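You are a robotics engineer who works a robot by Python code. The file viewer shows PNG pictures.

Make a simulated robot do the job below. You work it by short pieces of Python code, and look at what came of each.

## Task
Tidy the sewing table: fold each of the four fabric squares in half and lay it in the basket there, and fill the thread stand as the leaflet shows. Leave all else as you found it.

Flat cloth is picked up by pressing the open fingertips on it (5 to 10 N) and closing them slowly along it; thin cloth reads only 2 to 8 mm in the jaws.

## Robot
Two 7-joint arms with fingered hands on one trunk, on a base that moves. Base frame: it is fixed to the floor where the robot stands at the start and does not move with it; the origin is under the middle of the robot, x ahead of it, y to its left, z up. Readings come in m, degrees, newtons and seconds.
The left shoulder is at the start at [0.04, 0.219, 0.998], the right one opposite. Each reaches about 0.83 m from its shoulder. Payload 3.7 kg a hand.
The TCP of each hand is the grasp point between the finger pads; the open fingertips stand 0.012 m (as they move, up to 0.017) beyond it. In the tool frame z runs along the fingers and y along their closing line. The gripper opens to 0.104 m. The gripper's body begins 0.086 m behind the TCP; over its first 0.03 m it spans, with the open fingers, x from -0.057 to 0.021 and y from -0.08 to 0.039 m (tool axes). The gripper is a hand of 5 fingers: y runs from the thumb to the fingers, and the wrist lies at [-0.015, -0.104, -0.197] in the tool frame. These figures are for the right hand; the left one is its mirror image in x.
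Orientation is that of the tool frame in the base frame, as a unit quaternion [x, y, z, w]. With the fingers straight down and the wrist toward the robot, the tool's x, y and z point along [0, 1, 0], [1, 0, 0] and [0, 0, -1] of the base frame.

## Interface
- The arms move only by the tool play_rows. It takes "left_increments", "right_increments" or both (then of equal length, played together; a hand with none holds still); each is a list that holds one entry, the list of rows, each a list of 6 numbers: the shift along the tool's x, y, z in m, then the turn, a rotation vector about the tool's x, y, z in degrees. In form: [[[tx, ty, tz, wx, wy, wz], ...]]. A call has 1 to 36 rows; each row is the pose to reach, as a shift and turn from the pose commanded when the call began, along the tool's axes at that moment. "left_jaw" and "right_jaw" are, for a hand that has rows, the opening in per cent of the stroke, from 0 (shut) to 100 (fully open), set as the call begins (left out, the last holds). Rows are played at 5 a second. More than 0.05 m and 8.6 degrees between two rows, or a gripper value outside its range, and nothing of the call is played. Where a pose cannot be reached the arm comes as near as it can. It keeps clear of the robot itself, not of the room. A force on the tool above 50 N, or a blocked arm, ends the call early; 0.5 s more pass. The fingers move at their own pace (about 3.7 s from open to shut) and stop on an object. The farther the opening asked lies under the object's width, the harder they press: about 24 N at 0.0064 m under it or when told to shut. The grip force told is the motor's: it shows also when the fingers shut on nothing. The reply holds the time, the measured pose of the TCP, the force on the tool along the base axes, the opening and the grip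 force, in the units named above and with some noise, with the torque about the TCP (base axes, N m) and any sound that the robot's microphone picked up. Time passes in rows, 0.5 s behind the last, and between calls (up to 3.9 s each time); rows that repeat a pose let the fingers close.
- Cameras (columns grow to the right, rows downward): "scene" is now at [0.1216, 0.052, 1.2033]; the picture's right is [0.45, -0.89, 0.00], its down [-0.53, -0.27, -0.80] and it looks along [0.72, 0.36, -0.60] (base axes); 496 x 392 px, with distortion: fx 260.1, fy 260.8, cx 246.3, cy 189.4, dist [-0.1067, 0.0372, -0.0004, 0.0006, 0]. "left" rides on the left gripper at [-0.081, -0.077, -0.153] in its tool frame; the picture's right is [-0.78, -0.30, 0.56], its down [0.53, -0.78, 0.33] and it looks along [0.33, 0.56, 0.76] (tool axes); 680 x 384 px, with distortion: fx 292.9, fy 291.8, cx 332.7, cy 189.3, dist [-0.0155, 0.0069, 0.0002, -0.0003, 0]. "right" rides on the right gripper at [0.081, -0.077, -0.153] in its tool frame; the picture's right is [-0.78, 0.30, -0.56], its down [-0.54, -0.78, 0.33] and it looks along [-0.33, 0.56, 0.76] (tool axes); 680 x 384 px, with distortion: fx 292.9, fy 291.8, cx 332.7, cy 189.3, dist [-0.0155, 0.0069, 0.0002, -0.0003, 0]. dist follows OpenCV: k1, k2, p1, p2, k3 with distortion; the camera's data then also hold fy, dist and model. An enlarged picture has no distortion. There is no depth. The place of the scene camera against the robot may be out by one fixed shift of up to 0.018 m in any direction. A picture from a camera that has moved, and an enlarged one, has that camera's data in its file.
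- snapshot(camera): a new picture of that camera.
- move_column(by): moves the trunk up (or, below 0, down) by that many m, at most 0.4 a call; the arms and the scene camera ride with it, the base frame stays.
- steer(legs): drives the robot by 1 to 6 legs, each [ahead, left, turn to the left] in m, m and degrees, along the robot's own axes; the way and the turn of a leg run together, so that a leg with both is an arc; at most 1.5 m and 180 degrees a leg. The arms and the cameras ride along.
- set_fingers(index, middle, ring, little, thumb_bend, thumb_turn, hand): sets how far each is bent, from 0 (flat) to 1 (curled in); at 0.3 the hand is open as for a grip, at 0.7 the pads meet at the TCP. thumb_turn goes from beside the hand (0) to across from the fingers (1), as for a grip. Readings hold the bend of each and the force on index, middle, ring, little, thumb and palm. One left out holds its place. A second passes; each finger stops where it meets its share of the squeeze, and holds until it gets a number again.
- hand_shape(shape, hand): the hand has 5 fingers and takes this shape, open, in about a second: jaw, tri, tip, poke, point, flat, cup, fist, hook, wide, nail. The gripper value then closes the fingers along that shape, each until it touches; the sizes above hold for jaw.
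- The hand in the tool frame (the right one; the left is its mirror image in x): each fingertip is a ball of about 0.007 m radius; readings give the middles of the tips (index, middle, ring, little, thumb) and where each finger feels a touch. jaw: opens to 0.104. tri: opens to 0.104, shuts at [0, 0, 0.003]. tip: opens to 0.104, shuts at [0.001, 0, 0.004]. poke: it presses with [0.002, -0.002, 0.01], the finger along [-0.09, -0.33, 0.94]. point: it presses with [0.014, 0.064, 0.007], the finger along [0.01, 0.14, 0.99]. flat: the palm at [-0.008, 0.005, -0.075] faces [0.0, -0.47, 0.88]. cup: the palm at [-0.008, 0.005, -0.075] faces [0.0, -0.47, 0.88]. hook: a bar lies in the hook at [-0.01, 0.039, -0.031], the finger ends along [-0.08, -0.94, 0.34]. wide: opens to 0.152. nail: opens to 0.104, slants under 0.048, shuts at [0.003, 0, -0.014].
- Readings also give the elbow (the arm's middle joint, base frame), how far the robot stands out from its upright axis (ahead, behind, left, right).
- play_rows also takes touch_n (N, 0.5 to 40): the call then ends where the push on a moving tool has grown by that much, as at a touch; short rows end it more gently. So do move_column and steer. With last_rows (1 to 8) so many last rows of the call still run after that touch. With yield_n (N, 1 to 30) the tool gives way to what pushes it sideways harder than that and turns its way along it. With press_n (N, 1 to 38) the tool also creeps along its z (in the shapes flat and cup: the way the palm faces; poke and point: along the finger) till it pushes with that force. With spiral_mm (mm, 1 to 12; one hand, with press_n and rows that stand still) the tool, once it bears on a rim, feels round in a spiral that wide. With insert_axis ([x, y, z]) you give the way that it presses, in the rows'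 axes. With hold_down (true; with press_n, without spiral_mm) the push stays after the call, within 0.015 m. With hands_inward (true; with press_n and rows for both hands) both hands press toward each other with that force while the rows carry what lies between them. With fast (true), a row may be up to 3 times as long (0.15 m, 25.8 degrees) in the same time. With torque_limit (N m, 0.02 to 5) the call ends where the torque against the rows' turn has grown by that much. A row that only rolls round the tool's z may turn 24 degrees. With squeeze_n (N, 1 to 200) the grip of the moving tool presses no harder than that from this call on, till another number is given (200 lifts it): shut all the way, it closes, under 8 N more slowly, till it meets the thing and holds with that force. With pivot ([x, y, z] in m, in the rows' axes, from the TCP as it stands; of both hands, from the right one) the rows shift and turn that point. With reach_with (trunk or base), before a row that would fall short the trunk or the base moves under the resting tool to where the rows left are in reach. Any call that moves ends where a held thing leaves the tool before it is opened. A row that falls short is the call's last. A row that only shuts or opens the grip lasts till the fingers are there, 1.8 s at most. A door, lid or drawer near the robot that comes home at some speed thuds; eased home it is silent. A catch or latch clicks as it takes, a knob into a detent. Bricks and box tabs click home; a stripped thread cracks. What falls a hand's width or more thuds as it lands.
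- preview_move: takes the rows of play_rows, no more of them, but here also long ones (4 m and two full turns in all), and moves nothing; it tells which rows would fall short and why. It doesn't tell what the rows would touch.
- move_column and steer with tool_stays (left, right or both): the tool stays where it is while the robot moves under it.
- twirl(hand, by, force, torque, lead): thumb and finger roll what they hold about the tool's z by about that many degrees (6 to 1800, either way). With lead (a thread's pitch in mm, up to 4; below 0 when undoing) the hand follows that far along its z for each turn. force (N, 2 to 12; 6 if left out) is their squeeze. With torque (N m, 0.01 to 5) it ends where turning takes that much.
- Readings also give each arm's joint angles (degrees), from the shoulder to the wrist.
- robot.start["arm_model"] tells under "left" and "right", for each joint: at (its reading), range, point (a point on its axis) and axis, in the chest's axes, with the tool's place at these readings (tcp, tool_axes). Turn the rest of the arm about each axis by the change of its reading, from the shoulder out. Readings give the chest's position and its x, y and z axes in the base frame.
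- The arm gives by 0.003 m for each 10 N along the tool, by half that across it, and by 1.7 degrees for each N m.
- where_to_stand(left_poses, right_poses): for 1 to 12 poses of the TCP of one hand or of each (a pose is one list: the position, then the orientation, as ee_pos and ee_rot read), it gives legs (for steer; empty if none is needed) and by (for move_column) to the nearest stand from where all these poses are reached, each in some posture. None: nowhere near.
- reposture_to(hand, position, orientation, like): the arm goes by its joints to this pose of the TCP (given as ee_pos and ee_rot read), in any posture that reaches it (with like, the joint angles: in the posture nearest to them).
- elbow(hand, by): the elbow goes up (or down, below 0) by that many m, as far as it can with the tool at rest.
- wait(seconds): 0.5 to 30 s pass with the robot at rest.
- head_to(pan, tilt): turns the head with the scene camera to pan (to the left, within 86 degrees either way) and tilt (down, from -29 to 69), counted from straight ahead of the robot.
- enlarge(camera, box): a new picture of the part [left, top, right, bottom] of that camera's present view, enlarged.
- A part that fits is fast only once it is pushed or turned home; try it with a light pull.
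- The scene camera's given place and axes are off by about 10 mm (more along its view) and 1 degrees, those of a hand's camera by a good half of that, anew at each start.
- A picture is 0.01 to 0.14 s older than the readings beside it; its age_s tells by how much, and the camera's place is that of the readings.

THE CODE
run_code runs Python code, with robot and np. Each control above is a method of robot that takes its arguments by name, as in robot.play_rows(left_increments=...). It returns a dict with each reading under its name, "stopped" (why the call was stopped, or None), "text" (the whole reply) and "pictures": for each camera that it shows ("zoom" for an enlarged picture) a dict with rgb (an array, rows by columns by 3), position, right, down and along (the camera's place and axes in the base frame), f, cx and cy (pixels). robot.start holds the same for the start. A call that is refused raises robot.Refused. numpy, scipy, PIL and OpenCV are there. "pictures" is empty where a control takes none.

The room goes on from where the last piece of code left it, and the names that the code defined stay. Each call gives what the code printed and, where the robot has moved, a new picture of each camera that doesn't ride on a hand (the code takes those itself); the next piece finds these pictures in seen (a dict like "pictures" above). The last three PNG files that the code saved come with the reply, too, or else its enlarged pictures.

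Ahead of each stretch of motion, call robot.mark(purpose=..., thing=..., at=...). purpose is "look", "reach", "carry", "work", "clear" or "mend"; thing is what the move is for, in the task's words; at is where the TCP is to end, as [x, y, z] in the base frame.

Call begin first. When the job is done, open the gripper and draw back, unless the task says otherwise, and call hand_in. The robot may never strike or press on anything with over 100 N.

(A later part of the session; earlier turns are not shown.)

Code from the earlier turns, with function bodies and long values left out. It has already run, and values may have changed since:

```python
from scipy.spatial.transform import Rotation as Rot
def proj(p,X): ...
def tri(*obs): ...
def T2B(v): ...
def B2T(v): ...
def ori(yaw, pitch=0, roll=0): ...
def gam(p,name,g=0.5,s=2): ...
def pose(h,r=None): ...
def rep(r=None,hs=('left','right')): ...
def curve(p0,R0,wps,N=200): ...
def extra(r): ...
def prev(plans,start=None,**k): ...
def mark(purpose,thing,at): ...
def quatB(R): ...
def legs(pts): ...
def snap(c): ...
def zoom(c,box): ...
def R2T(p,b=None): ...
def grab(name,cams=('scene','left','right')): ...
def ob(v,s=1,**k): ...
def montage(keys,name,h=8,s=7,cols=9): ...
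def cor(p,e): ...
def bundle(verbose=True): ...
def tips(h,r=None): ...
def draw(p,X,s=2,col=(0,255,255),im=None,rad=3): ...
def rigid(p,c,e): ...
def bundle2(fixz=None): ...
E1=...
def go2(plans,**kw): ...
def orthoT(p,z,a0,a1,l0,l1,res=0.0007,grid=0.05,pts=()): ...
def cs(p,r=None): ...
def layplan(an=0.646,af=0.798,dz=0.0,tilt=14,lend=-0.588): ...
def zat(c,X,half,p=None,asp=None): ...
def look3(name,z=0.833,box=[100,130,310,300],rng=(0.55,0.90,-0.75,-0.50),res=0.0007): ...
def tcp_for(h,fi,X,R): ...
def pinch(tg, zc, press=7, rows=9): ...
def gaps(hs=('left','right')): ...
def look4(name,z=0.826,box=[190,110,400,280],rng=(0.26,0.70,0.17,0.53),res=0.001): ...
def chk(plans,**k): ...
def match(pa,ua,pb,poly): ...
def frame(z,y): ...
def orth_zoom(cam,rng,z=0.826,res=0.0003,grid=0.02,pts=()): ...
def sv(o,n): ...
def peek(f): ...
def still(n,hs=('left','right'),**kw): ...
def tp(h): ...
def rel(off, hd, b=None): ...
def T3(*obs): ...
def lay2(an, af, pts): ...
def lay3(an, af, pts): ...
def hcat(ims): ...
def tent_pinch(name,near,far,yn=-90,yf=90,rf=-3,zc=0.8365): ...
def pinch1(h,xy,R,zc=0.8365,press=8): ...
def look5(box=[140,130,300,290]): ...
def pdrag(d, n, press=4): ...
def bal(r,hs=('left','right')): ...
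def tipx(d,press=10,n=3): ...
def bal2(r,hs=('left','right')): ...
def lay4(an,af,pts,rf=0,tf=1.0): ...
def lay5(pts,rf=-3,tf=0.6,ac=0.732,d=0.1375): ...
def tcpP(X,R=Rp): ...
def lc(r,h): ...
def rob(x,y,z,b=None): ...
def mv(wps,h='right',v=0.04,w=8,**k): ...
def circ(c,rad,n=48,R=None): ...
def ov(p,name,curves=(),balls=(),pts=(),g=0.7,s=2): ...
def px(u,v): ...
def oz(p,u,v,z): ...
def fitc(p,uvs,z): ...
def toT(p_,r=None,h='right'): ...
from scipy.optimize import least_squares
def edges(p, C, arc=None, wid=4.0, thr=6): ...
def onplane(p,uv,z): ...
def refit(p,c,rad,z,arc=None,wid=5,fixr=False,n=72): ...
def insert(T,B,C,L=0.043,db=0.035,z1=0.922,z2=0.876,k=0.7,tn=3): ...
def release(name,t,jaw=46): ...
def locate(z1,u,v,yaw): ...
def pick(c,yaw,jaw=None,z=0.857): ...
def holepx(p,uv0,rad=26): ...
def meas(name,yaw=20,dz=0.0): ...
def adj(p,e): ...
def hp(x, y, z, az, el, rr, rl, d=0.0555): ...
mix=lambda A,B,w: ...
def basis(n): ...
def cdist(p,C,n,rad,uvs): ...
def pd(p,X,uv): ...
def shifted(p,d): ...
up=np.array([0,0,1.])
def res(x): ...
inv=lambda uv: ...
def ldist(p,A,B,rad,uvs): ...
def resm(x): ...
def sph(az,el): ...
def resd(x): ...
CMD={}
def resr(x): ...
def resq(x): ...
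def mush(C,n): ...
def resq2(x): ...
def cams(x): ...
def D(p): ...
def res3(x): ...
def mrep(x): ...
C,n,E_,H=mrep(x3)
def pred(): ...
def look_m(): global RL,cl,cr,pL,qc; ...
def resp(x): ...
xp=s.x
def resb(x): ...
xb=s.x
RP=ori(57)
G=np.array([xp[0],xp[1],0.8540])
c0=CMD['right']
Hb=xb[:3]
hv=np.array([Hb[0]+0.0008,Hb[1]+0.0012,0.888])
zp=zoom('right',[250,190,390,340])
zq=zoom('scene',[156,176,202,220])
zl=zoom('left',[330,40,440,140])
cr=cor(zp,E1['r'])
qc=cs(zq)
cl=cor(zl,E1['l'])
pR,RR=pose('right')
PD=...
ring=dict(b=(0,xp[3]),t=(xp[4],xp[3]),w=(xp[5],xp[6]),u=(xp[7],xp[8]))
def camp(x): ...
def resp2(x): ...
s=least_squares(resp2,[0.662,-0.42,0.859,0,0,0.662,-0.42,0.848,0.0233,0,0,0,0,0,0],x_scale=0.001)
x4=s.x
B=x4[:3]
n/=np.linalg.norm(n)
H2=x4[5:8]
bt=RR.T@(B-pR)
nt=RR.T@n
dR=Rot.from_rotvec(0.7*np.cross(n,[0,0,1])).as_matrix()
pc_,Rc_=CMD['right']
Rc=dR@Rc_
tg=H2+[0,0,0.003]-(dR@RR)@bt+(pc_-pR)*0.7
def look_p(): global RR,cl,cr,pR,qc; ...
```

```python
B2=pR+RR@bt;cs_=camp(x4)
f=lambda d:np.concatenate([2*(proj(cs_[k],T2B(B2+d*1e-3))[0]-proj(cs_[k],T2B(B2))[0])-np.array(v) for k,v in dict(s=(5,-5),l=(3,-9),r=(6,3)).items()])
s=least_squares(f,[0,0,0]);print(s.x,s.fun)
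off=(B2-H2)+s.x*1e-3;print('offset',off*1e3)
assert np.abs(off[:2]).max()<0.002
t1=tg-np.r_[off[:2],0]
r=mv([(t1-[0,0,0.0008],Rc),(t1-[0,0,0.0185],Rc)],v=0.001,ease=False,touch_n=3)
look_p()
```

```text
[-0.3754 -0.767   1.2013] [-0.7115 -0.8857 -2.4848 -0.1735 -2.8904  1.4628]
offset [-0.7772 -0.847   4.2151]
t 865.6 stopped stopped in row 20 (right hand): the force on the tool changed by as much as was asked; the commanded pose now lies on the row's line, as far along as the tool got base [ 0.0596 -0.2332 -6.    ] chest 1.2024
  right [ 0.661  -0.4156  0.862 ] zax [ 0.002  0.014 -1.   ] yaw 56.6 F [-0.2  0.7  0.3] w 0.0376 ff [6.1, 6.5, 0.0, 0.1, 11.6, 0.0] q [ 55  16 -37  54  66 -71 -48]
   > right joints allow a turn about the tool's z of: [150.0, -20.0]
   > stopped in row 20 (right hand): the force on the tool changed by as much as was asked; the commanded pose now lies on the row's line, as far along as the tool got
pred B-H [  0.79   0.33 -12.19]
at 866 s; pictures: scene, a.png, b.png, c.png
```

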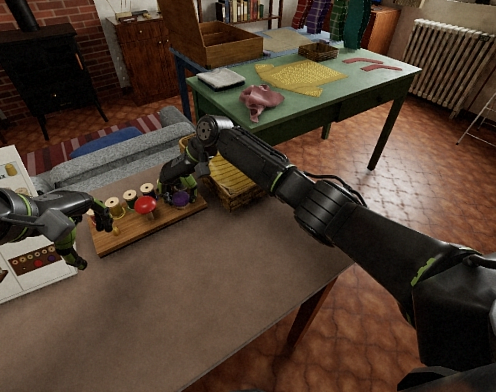

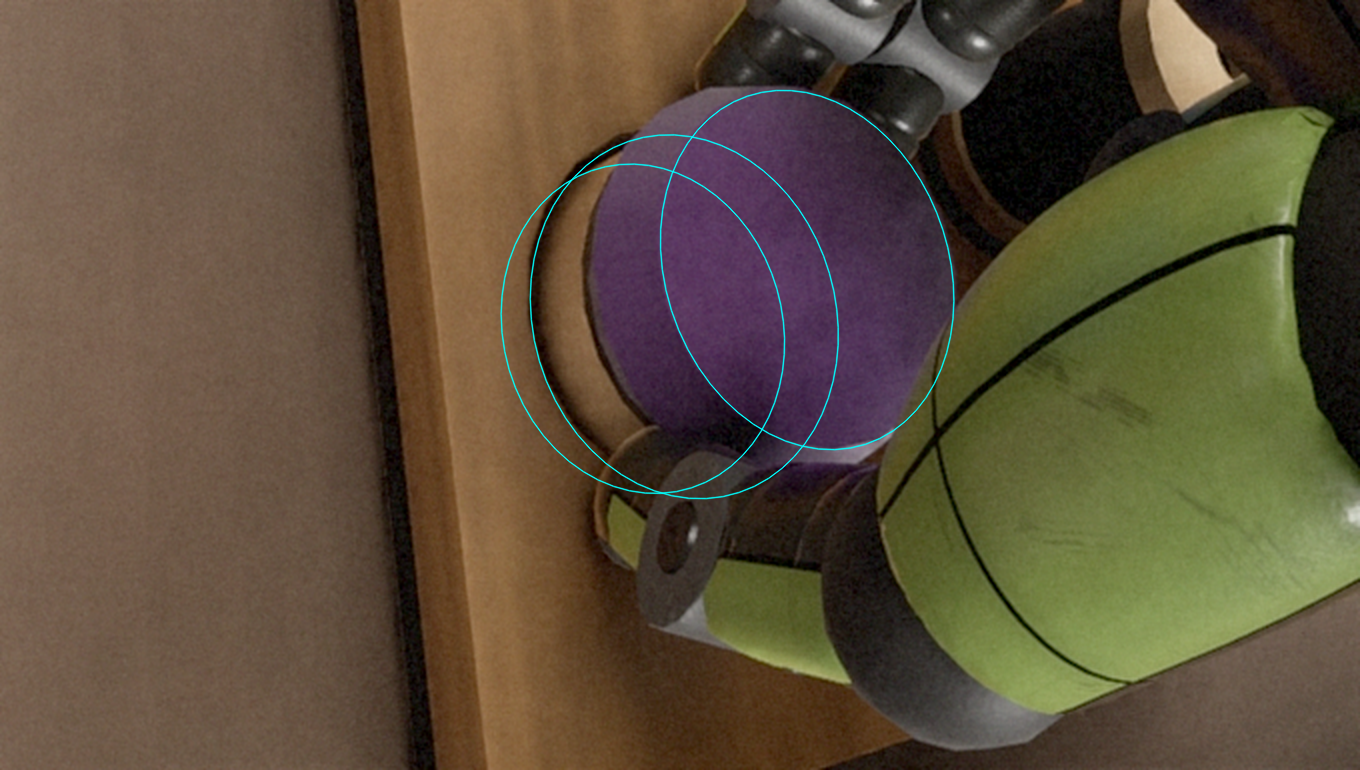

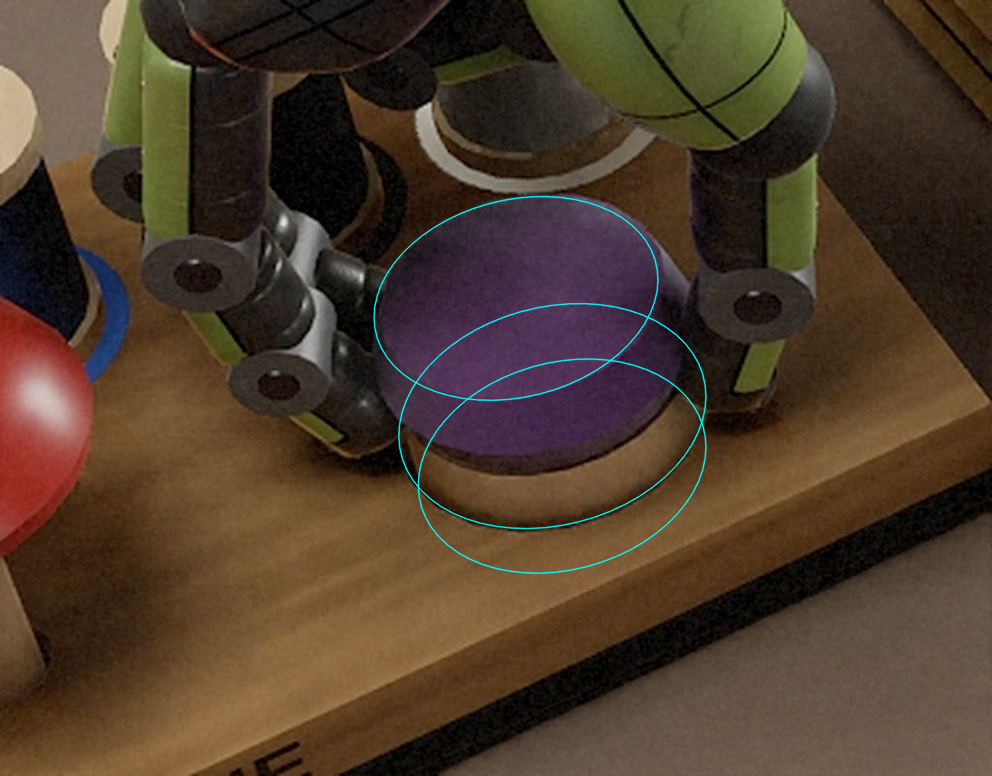

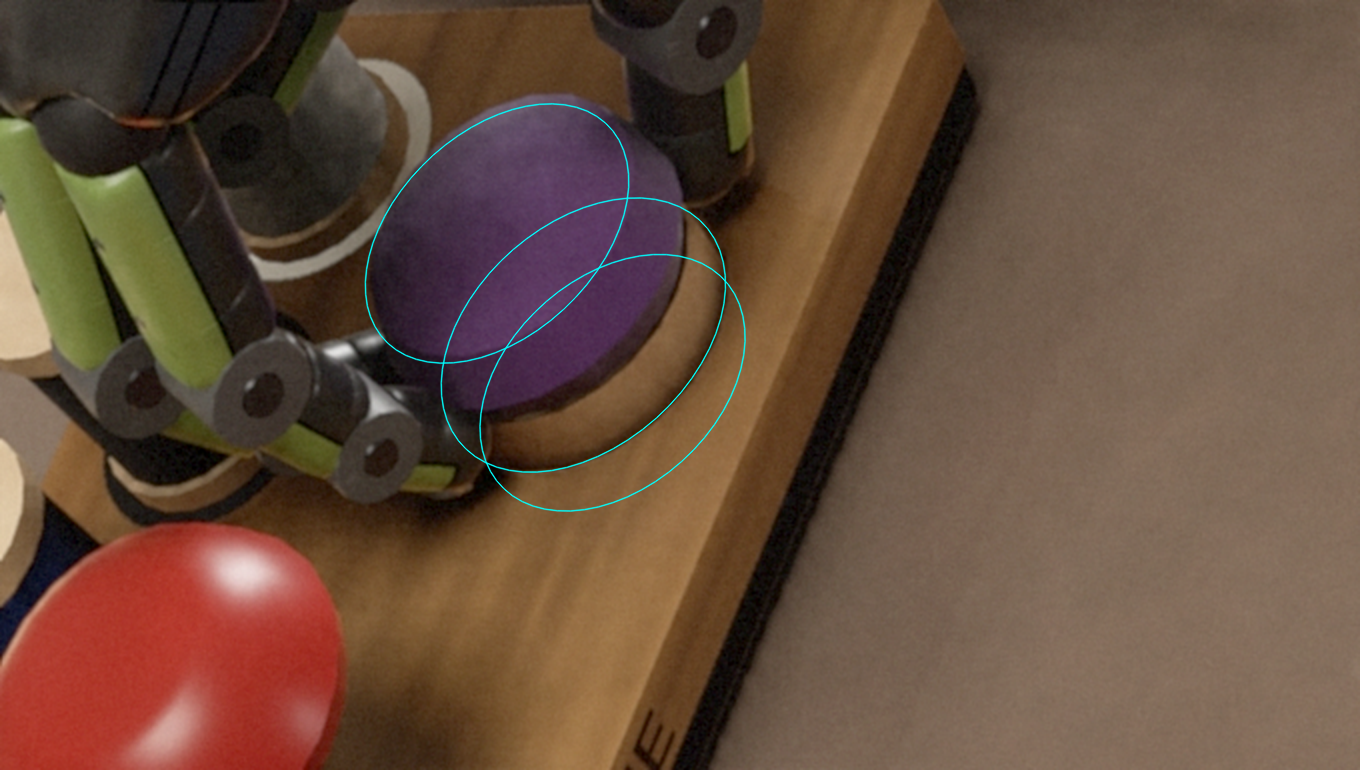

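```python
CMD['right']=None
mark('clear','pincushion',[0.50,-0.50,1.02])
r=still(4,('right',),right_jaw=55);rep(r,('right',))
pR,RR=pose('right')
r=mv([(pR+[0,0,0.05],RR),(pR+[-0.04,-0.02,0.105],RR),(np.array([0.50,-0.50,1.02]),ori(30))],v=0.025,w=5)
zs=zoom('scene',[80,160,215,262]);gam(zs,'a.png',0.7)
zr=snap('right');gam(zr,'b.png',0.7)
zl=zoom('left',[240,40,440,220]);gam(zl,'c.png',0.7)
```

```text
t 867.4 stopped None base [ 0.0596 -0.2332 -6.    ] chest 1.2024
  right [ 0.6612 -0.4153  0.8624] zax [ 0.004  0.016 -1.   ] yaw 56.6 F [-0.2  0.6  0.5] w 0.0568 ff [0.1, 0.1, 0.0, 0.0, 0.0, 0.0] q [ 55  16 -37  54  66 -71 -48]
t 871.1 stopped None base [ 0.0596 -0.2332 -6.    ] chest 1.2027
  right [ 0.4999 -0.5002  1.0194] zax [ 0.003  0.007 -1.   ] yaw 29.9 F [-0.1  0.7  0.6] w 0.0568 ff [0.0, 0.0, 0.0, 0.0, 0.0, 0.1] q [ 42  45 -21 116  65 -90   6]
   > right joints allow a turn about the tool's z of: [150.0, -180.0]
at 871 s; pictures: scene, a.png, b.png, c.png
```

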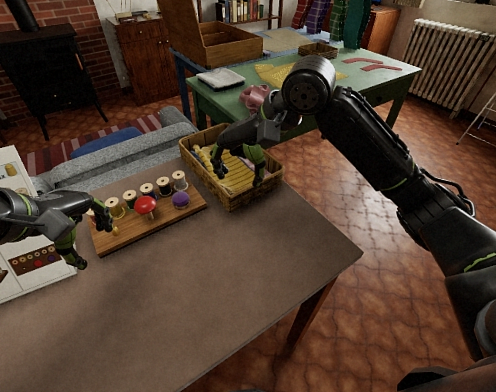

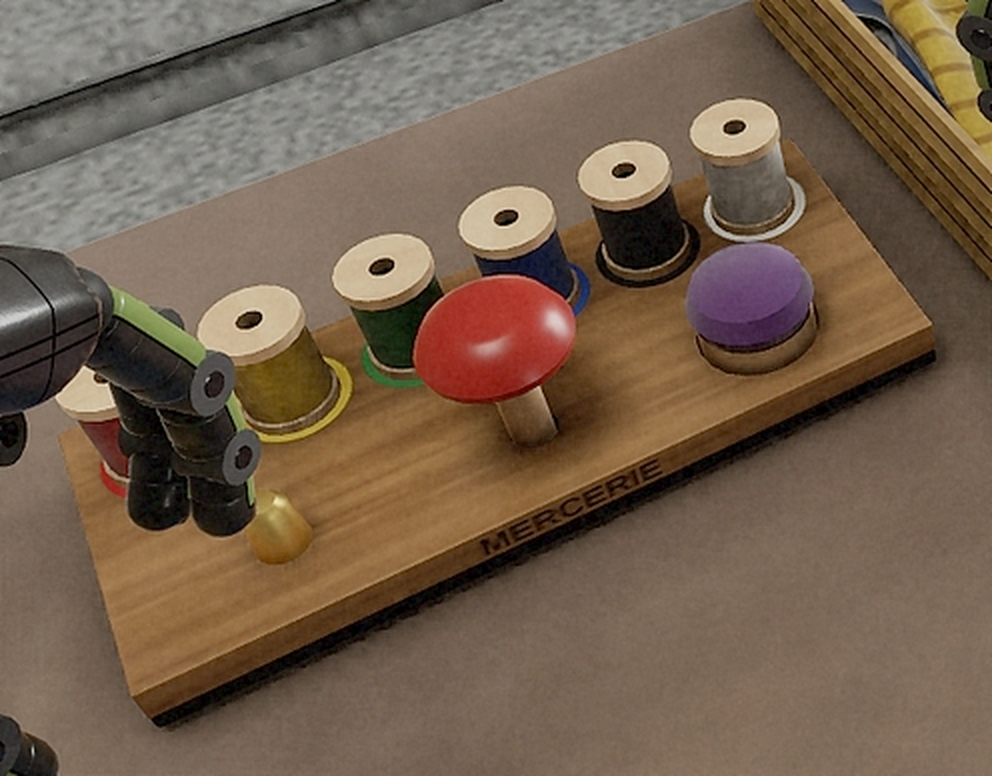

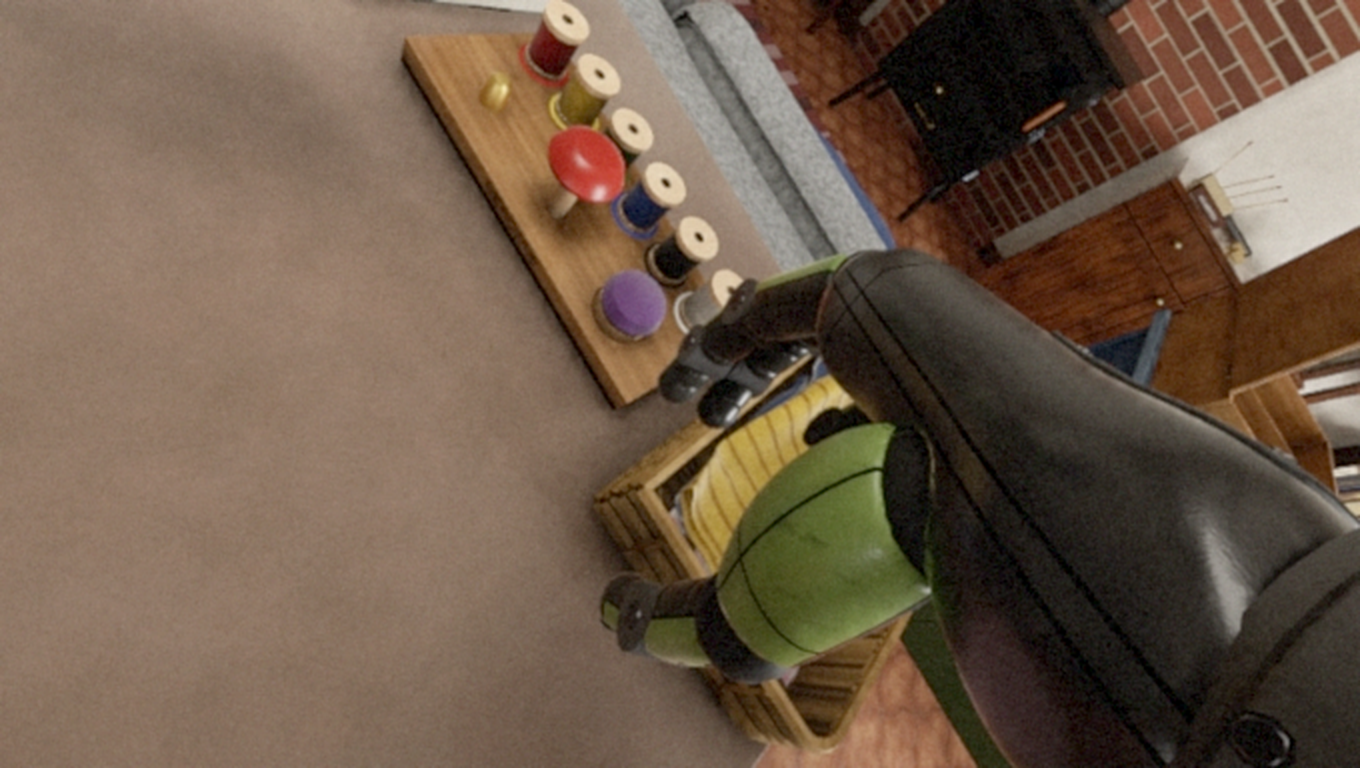

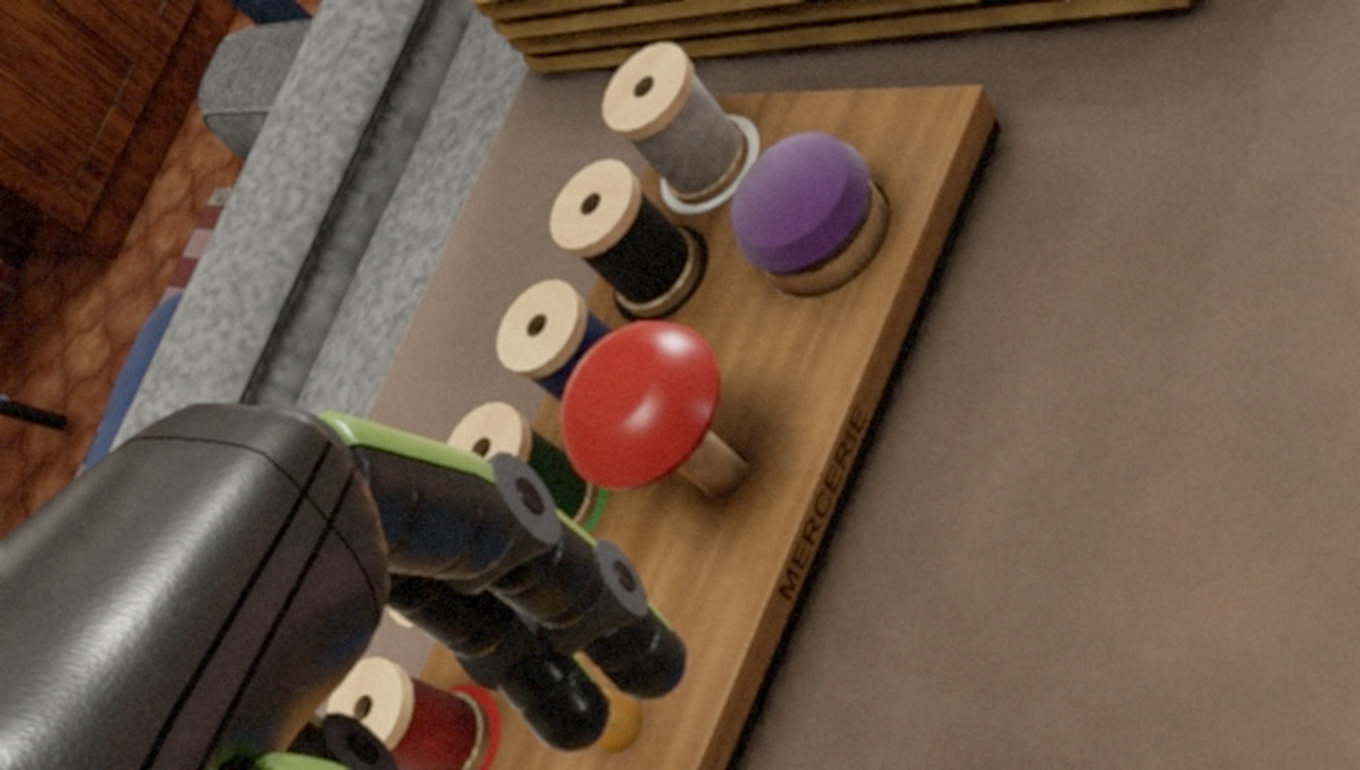

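```python
zq=zoom('scene',[128,180,200,228]);zl=zoom('left',[320,55,420,165]);zr=zoom('right',[255,55,345,178])
gam(zq,'a.png',0.7);gam(zl,'b.png',0.7);gam(zr,'c.png',0.7)
```

```text
at 871 s; pictures: a.png, b.png, c.png
```

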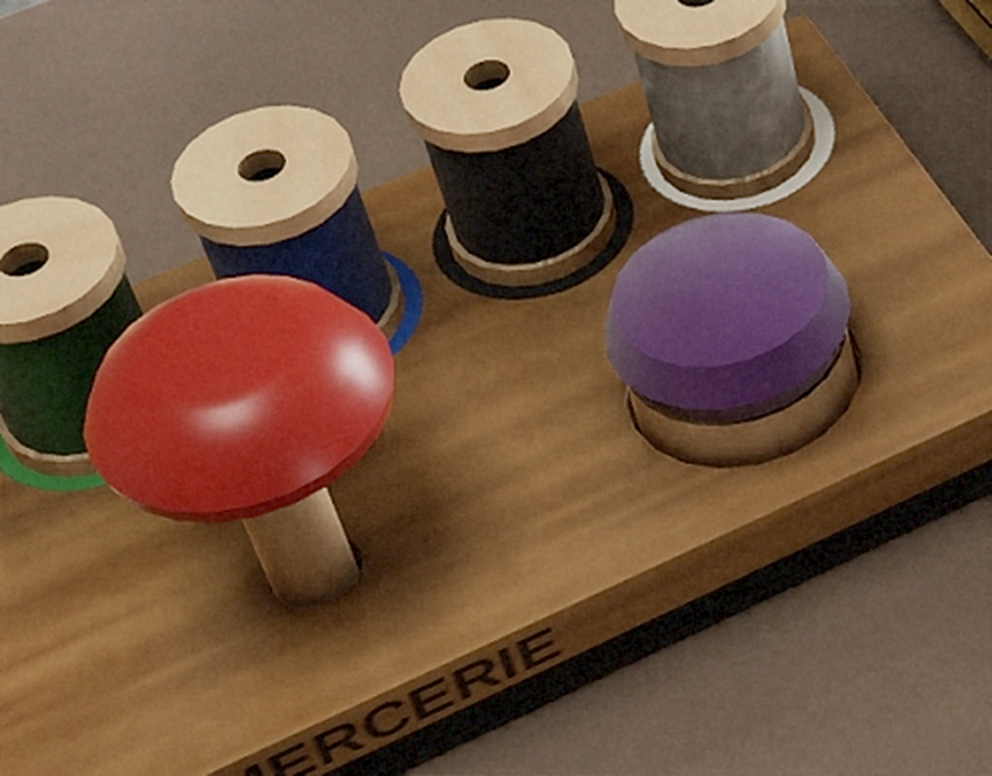

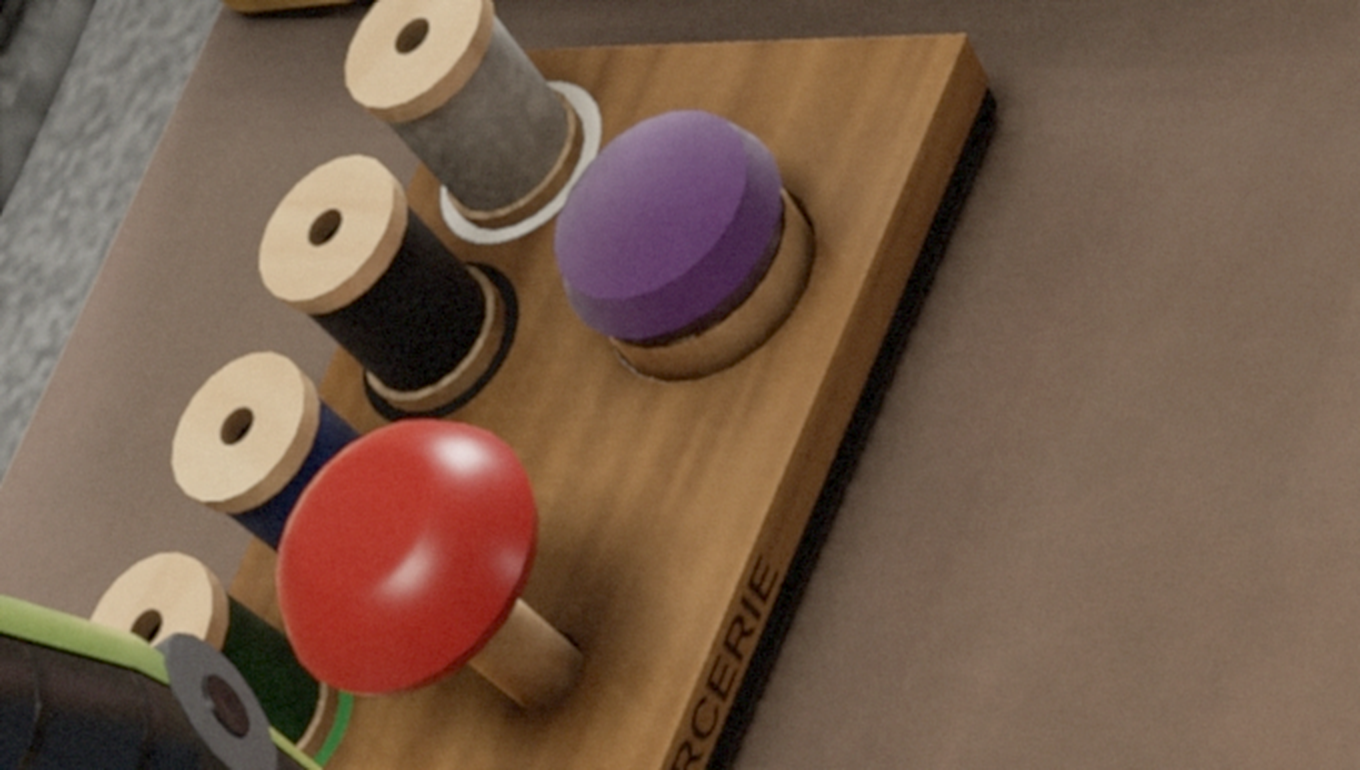

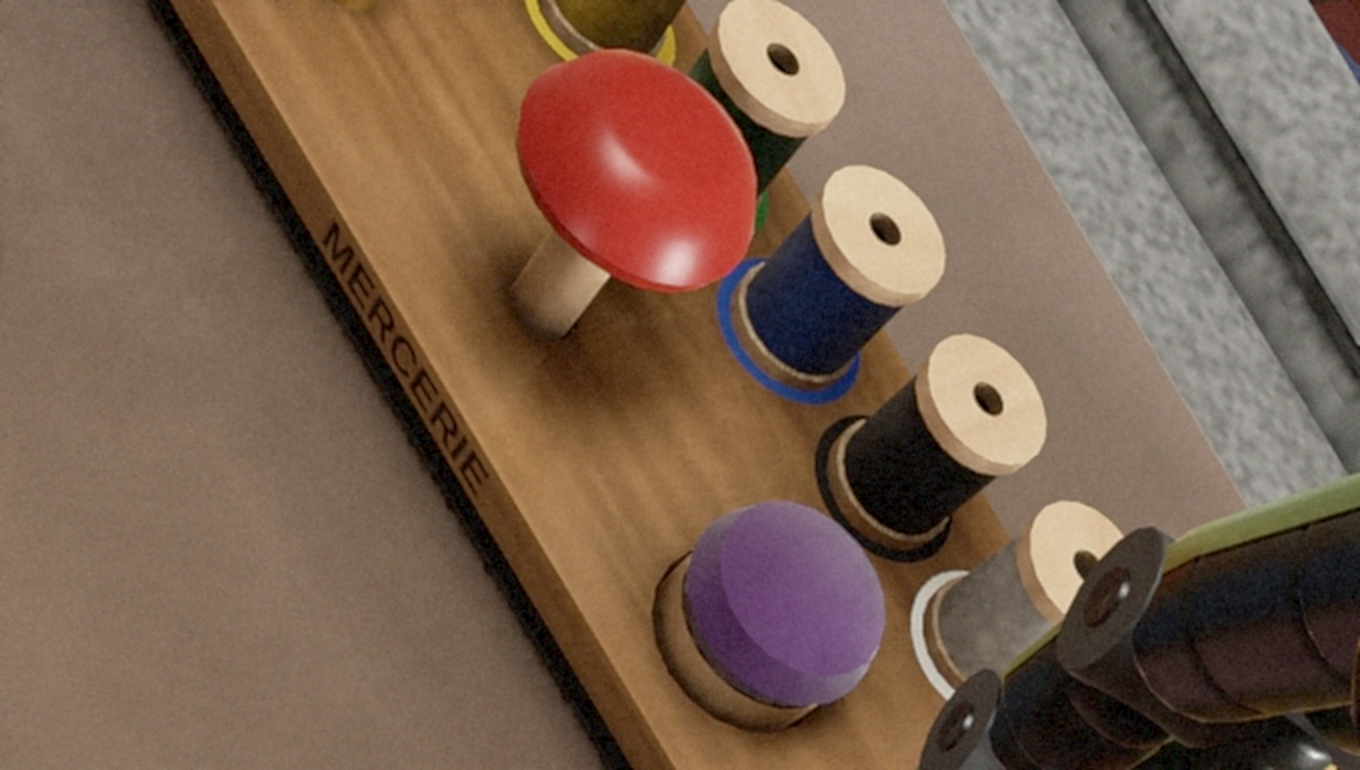

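```python
cr=cor(zr,E1['r']);qc=cs(zq);cl=cor(zl,E1['l'])
PD=dict(s=dict(h=[(626,400),(640,435),(690,462),(750,464),(810,441),(850,403),(861,362)],t=[(645,404),(690,424),(740,425),(800,401),(835,365)],u=[(615,305),(640,345),(700,366),(760,355),(810,320),(829,275),(790,225),(740,212),(670,232)]),
 l=dict(h=[(620,360),(660,380),(710,376),(770,340),(808,280),(816,235)],t=[(640,346),(690,338),(740,306),(775,262)],u=[(580,290),(630,298),(690,268),(735,215),(747,160),(690,110),(620,140),(565,205)]),
 r=dict(h=[(665,575),(654,620),(675,675),(720,716),(770,731)],u=[(735,530),(722,575),(745,630),(790,666),(845,675),(885,615),(850,535),(790,502)]))
def camp2(x): return dict(s=cor(qc,np.r_[0,0,x4[11],x[9],x[10],0]),l=cor(cl,np.r_[0,0,x4[14],x[12],x[13],0]),r=cor(cr,np.r_[0,0,0,x[11],x[14],0]))
def resp3(x):
    B=x[:3];n=np.array([x[3],x[4],1]);n/=np.linalg.norm(n);o=[]
    for k,c in camp2(x).items():
        for g,uv in PD[k].items(): o.append(cdist(c,H2,up,0.0232,uv) if g=='h' else cdist(c,B+n*ring[g][0],n,ring[g][1],uv))
    return np.r_[np.concatenate(o),x[5:9]]
s=least_squares(resp3,np.r_[H2-[0,0,0.013],0,0,0,0,0,0,x4[9:11],0,x4[12:14],0],x_scale=0.001);x5=s.x
print('pincushion base - hole',((x5[:3]-H2)*1e3).round(1),'tilt',np.degrees(x5[3:5]).round(1),'rms',s.fun.std().round(2))
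c5=camp2(x5);Hs=H+(H2-xb[:3])*0+np.array([-0.0015,0.001,-0.001])
MD=dict(s=dict(c=[(110,487),(160,515),(220,523),(290,507),(345,472),(385,422)],s=[(245,522),(275,590),(328,490),(358,565)]),l=dict(c=[(537,520),(525,585),(485,645),(430,684),(380,695)],s=[(470,664),(520,706),(520,600),(575,648)]),r=dict(c=[(518,150),(535,205),(575,252),(630,284),(680,292)],s=[(552,232),(515,285),(610,275),(570,330)]))
def resm3(x):
    C=x[:3];n=np.array([x[3],x[4],1]);n/=np.linalg.norm(n)
    return np.concatenate([np.r_[cdist(c,C,n,0.026,MD[k]['c']),ldist(c,C,C-0.06*n,0.0078,MD[k]['s'])] for k,c in c5.items()])
s=least_squares(resm3,[0.659,-0.332,0.894,0,0],x_scale=0.001);print('mushroom stem end depth mm',(H2[2]-(s.x[2]-0.06))*1e3,'tilt',np.degrees(s.x[3:5]).round(1),s.fun.std().round(2))
zk=zoom('scene',[172,115,292,220]);gam(zk,'a.png',0.7)
zk=zoom('right',[290,170,470,384]);gam(zk,'b.png',0.7)
```

```text
pincushion base - hole [  0.5  -0.4 -12.7] tilt [ 0.5 -0.4] rms 0.62
mushroom stem end depth mm 14.544505734846114 tilt [-0.1  0.5] 0.84
at 871 s; pictures: a.png, b.png
```

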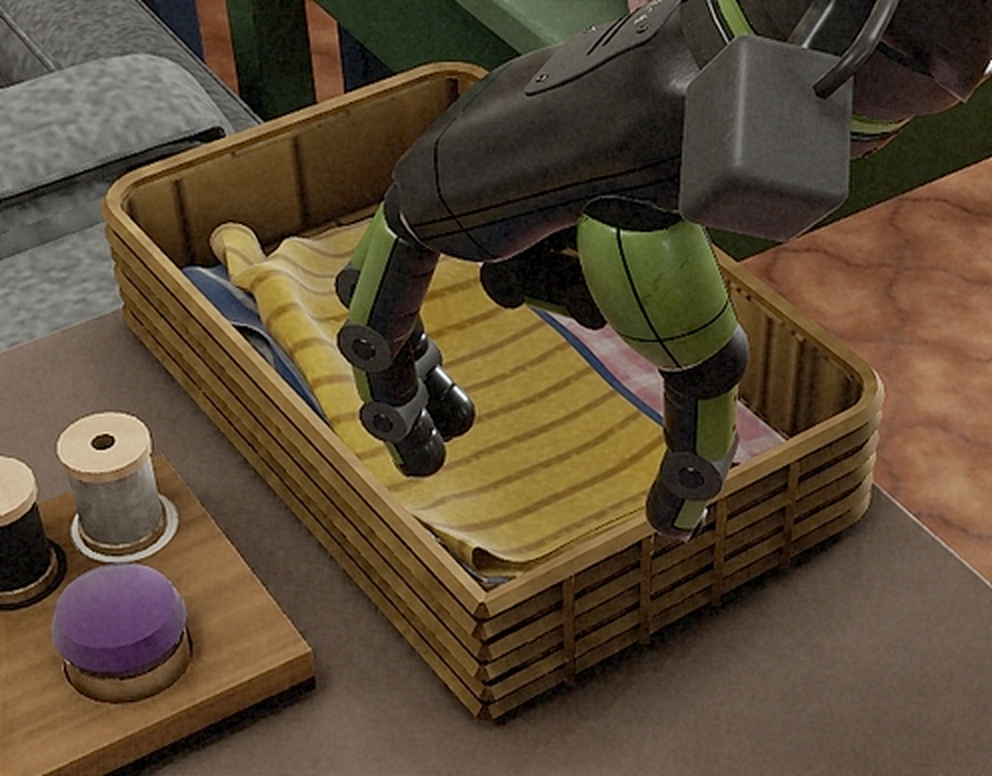

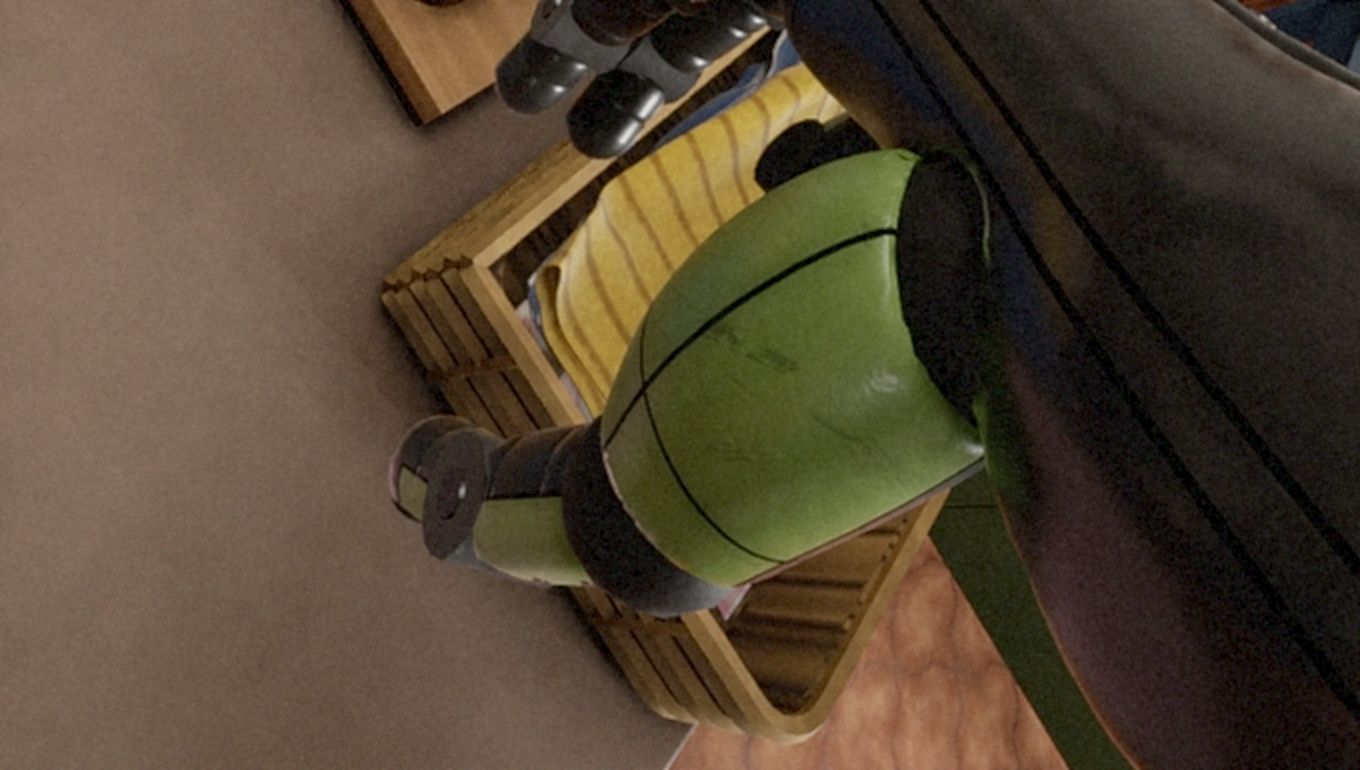

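```python
zk=zoom('scene',[185,130,235,172]);gam(zk,'a.png',0.7)
pl=snap('left');gam(pl,'b.png',0.7)
zr2=zoom('right',[380,165,450,225]);gam(zr2,'c.png',0.7)
```

```text
at 871 s; pictures: a.png, b.png, c.png
```

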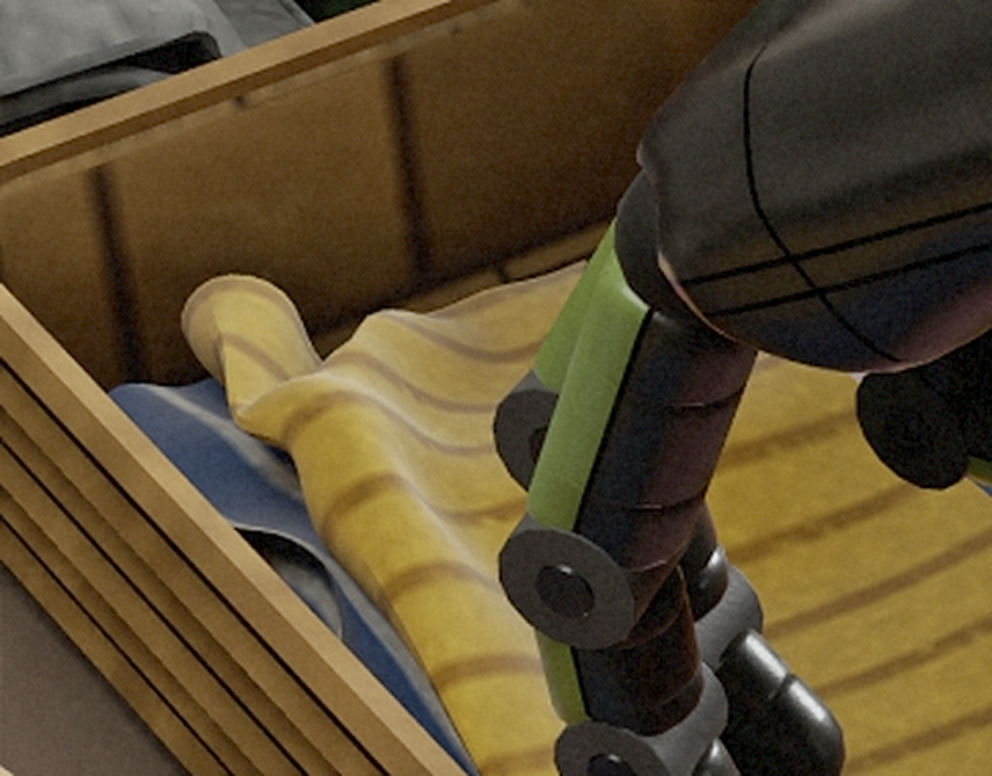

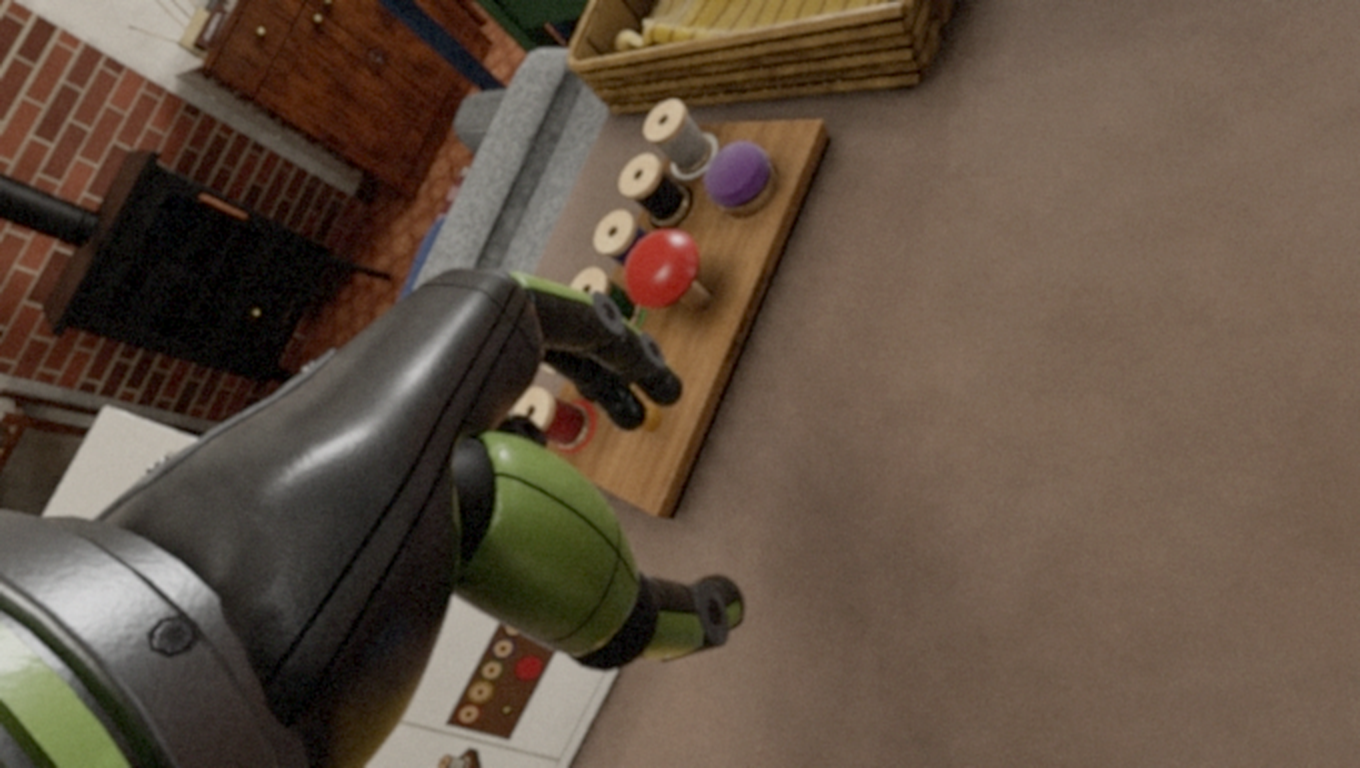

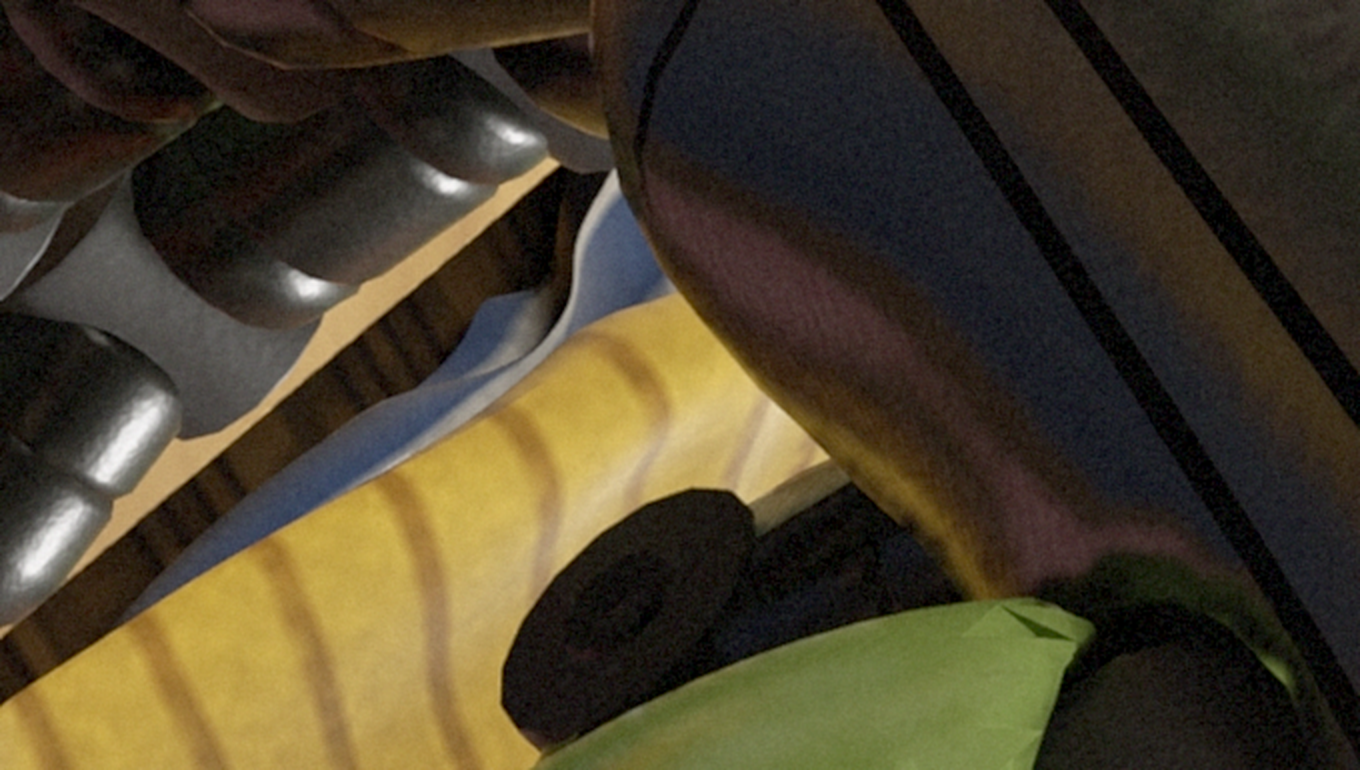

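```python
zl=zoom('left',[285,0,365,45]);gam(zl,'a.png',0.7)
```

```text
at 871 s; pictures: a.png
```

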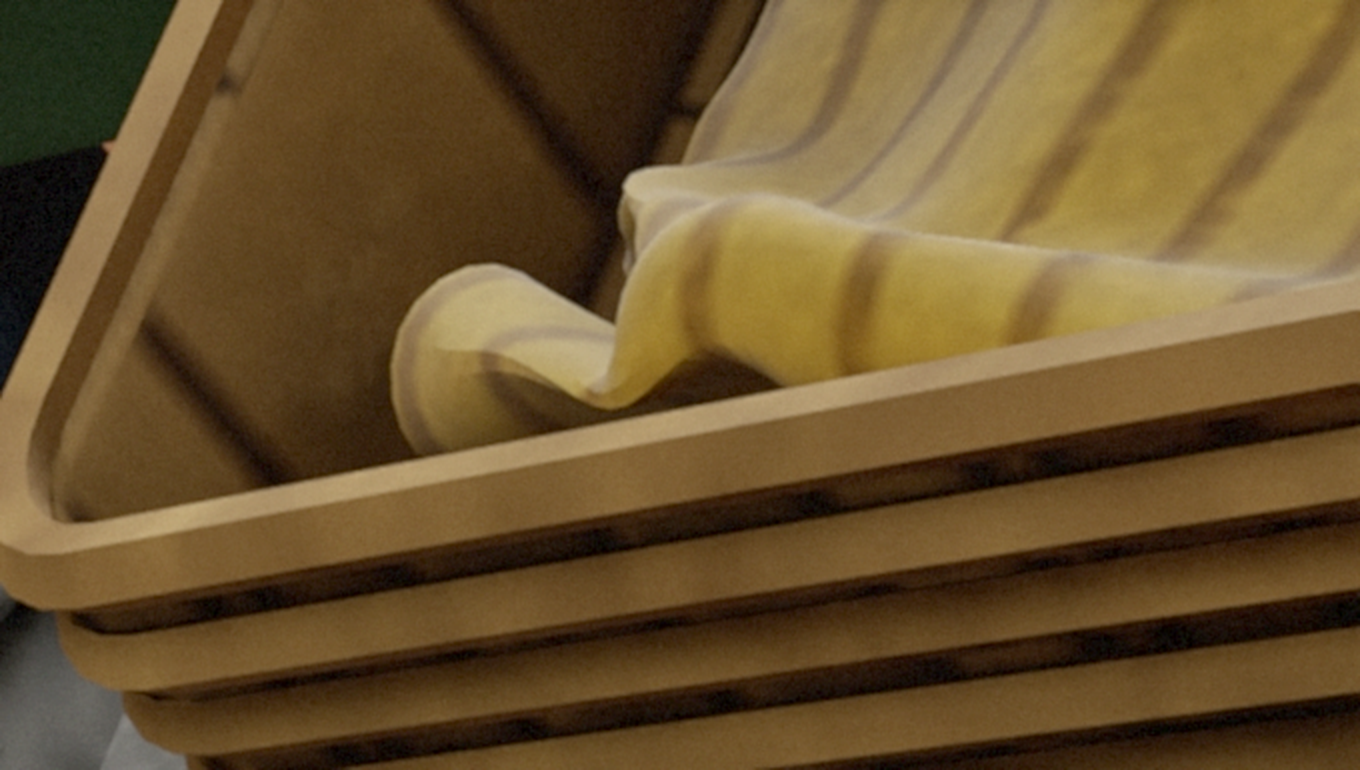

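```python
qa=cor(cs(zk),np.r_[0,0,x4[11],x5[9],x5[10],0]);la=cor(zl,E1['l']);la=cor(la,np.r_[0,0,x4[14],x5[12],x5[13],0])
for nm_,a_,b_ in [('curl top',(232,278),(470,270)),('kink',(243,418),(600,400)),('ridge',(335,378),(745,200)),('edge bump',(380,313),(635,175)),('stripe2',(385,483),(880,240)),('stripe3',(440,570),(1065,262))]:
    X,e=tri((qa,*px(*a_)),(la,*px(*b_)));print(nm_,B2T(X).round(3),e)
```

```text
curl top [ 0.847 -0.558  0.872] [0.001, 0.001]
kink [ 0.825 -0.546  0.863] [0.0016, 0.0016]
ridge [ 0.804 -0.557  0.876] [0.0017, 0.0017]
edge bump [ 0.847 -0.584  0.856] [0.0011, 0.0011]
stripe2 [ 0.787 -0.555  0.869] [0.0011, 0.0011]
stripe3 [ 0.766 -0.554  0.864] [0.0008, 0.0008]
at 871 s; pictures: none, as the robot has not moved
```

```python
P={'left':[(np.array([0.44,-0.14,1.04]),ori(-25,25))],'right':[(np.array([0.43,-0.50,1.05]),ori(15,25))]}
chk(P,v=0.02,w=5)
mark('clear','thread stand',P['right'][0][0])
r=go2(P,v=0.02,w=5,left_jaw=100,right_jaw=100)
zs=zoom('scene',[70,110,300,290]);gam(zs,'a.png',0.7)
gam(snap('left'),'b.png',0.7);gam(snap('right'),'c.png',0.7)
```

```text
Traceback (most recent call last):
  File "code271", line 2, in <module>
    chk(P,v=0.02,w=5)
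    ~~~^^^^^^^^^^^^^^
  File "code55", line 4, in chk
    if 'every row is in reach' not in t: raise RuntimeError(t)
                                         ^^^^^^^^^^^^^^^^^^^^^
RuntimeError: left hand would fall short: row 5, 6, 7, 8 (row 5: joint 4 at its end (1 is at the shoulder); short by 0.005 m and 1.0 degrees; the last pose is in reach with the trunk moved by -0.2 m; with reach_with the robot looks for a place from which the rows are in reach)
right hand would fall short: row 7, 8 (row 7: joint 4 at its end (1 is at the shoulder); short by 0.004 m and 2.0 degrees; the last pose is in reach with the trunk moved by -0.1 m; with reach_with the robot looks for a place from which the rows are in reach)
left fingertips at the last pose, as now bent (base frame): [[0.414, 0.273, 1.051], [0.406, 0.288, 1.051], [0.341, 0.273, 1.086], [0.332, 0.281, 1.092], [0.349, 0.249, 1.021]]
right fingertips at the last pose, as now bent (base frame): [[0.664, 0.071, 1.06], [0.68, 0.064, 1.062], [0.671, -0.001, 1.096], [0.68, -0.008, 1.102], [0.647, 0.006, 1.031]]
at 871 s; pictures: scene
```

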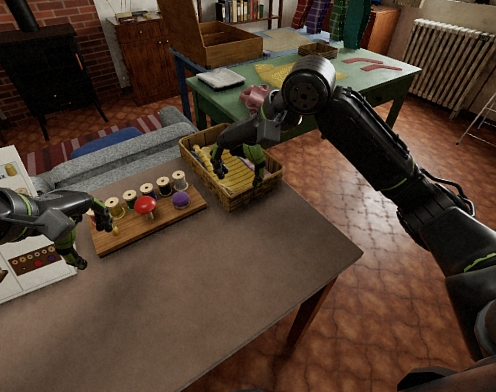

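```python
for P in [{'left':[(np.array([0.47,-0.12,1.03]),ori(-28,8))],'right':[(np.array([0.45,-0.55,1.05]),ori(18,8))]},
          {'left':[(np.array([0.49,-0.15,1.03]),ori(-32,5))],'right':[(np.array([0.47,-0.55,1.04]),ori(22,5))]}]:
    try: chk(P,v=0.016,w=4);break
    except RuntimeError as e: print(str(e)[:300])
else: raise SystemExit
mark('clear','thread stand',P['right'][0][0])
r=go2(P,v=0.016,w=4,left_jaw=100,right_jaw=100)
zs=zoom('scene',[70,110,300,290]);gam(zs,'a.png',0.7)
gam(snap('left'),'b.png',0.7);gam(snap('right'),'c.png',0.7)
```

```text
t 873.7 stopped None base [ 0.0596 -0.2332 -6.    ] chest 1.2027
  left [ 0.4705 -0.1189  1.0294] zax [ 0.117 -0.067 -0.991] yaw -28.3 F [ 0.5 -0.7 -0.4] w 0.0968 ff [0.1, 0.0, 0.0, 0.0, 0.0, 0.0] q [ 42  50 -32 141  50 -91  42]
  right [ 0.4503 -0.5498  1.049 ] zax [ 0.128  0.045 -0.991] yaw 18.1 F [-0.7  1.1  0.3] w 0.0992 ff [0.0, 0.0, 0.0, 0.1, 0.0, 0.0] q [ 24  58  -2 129  67 -84  15]
   > left joints allow a turn about the tool's z of: [230.0, -100.0]
   > right joints allow a turn about the tool's z of: [130.0, -200.0]
at 876 s; pictures: scene, a.png, b.png, c.png
```

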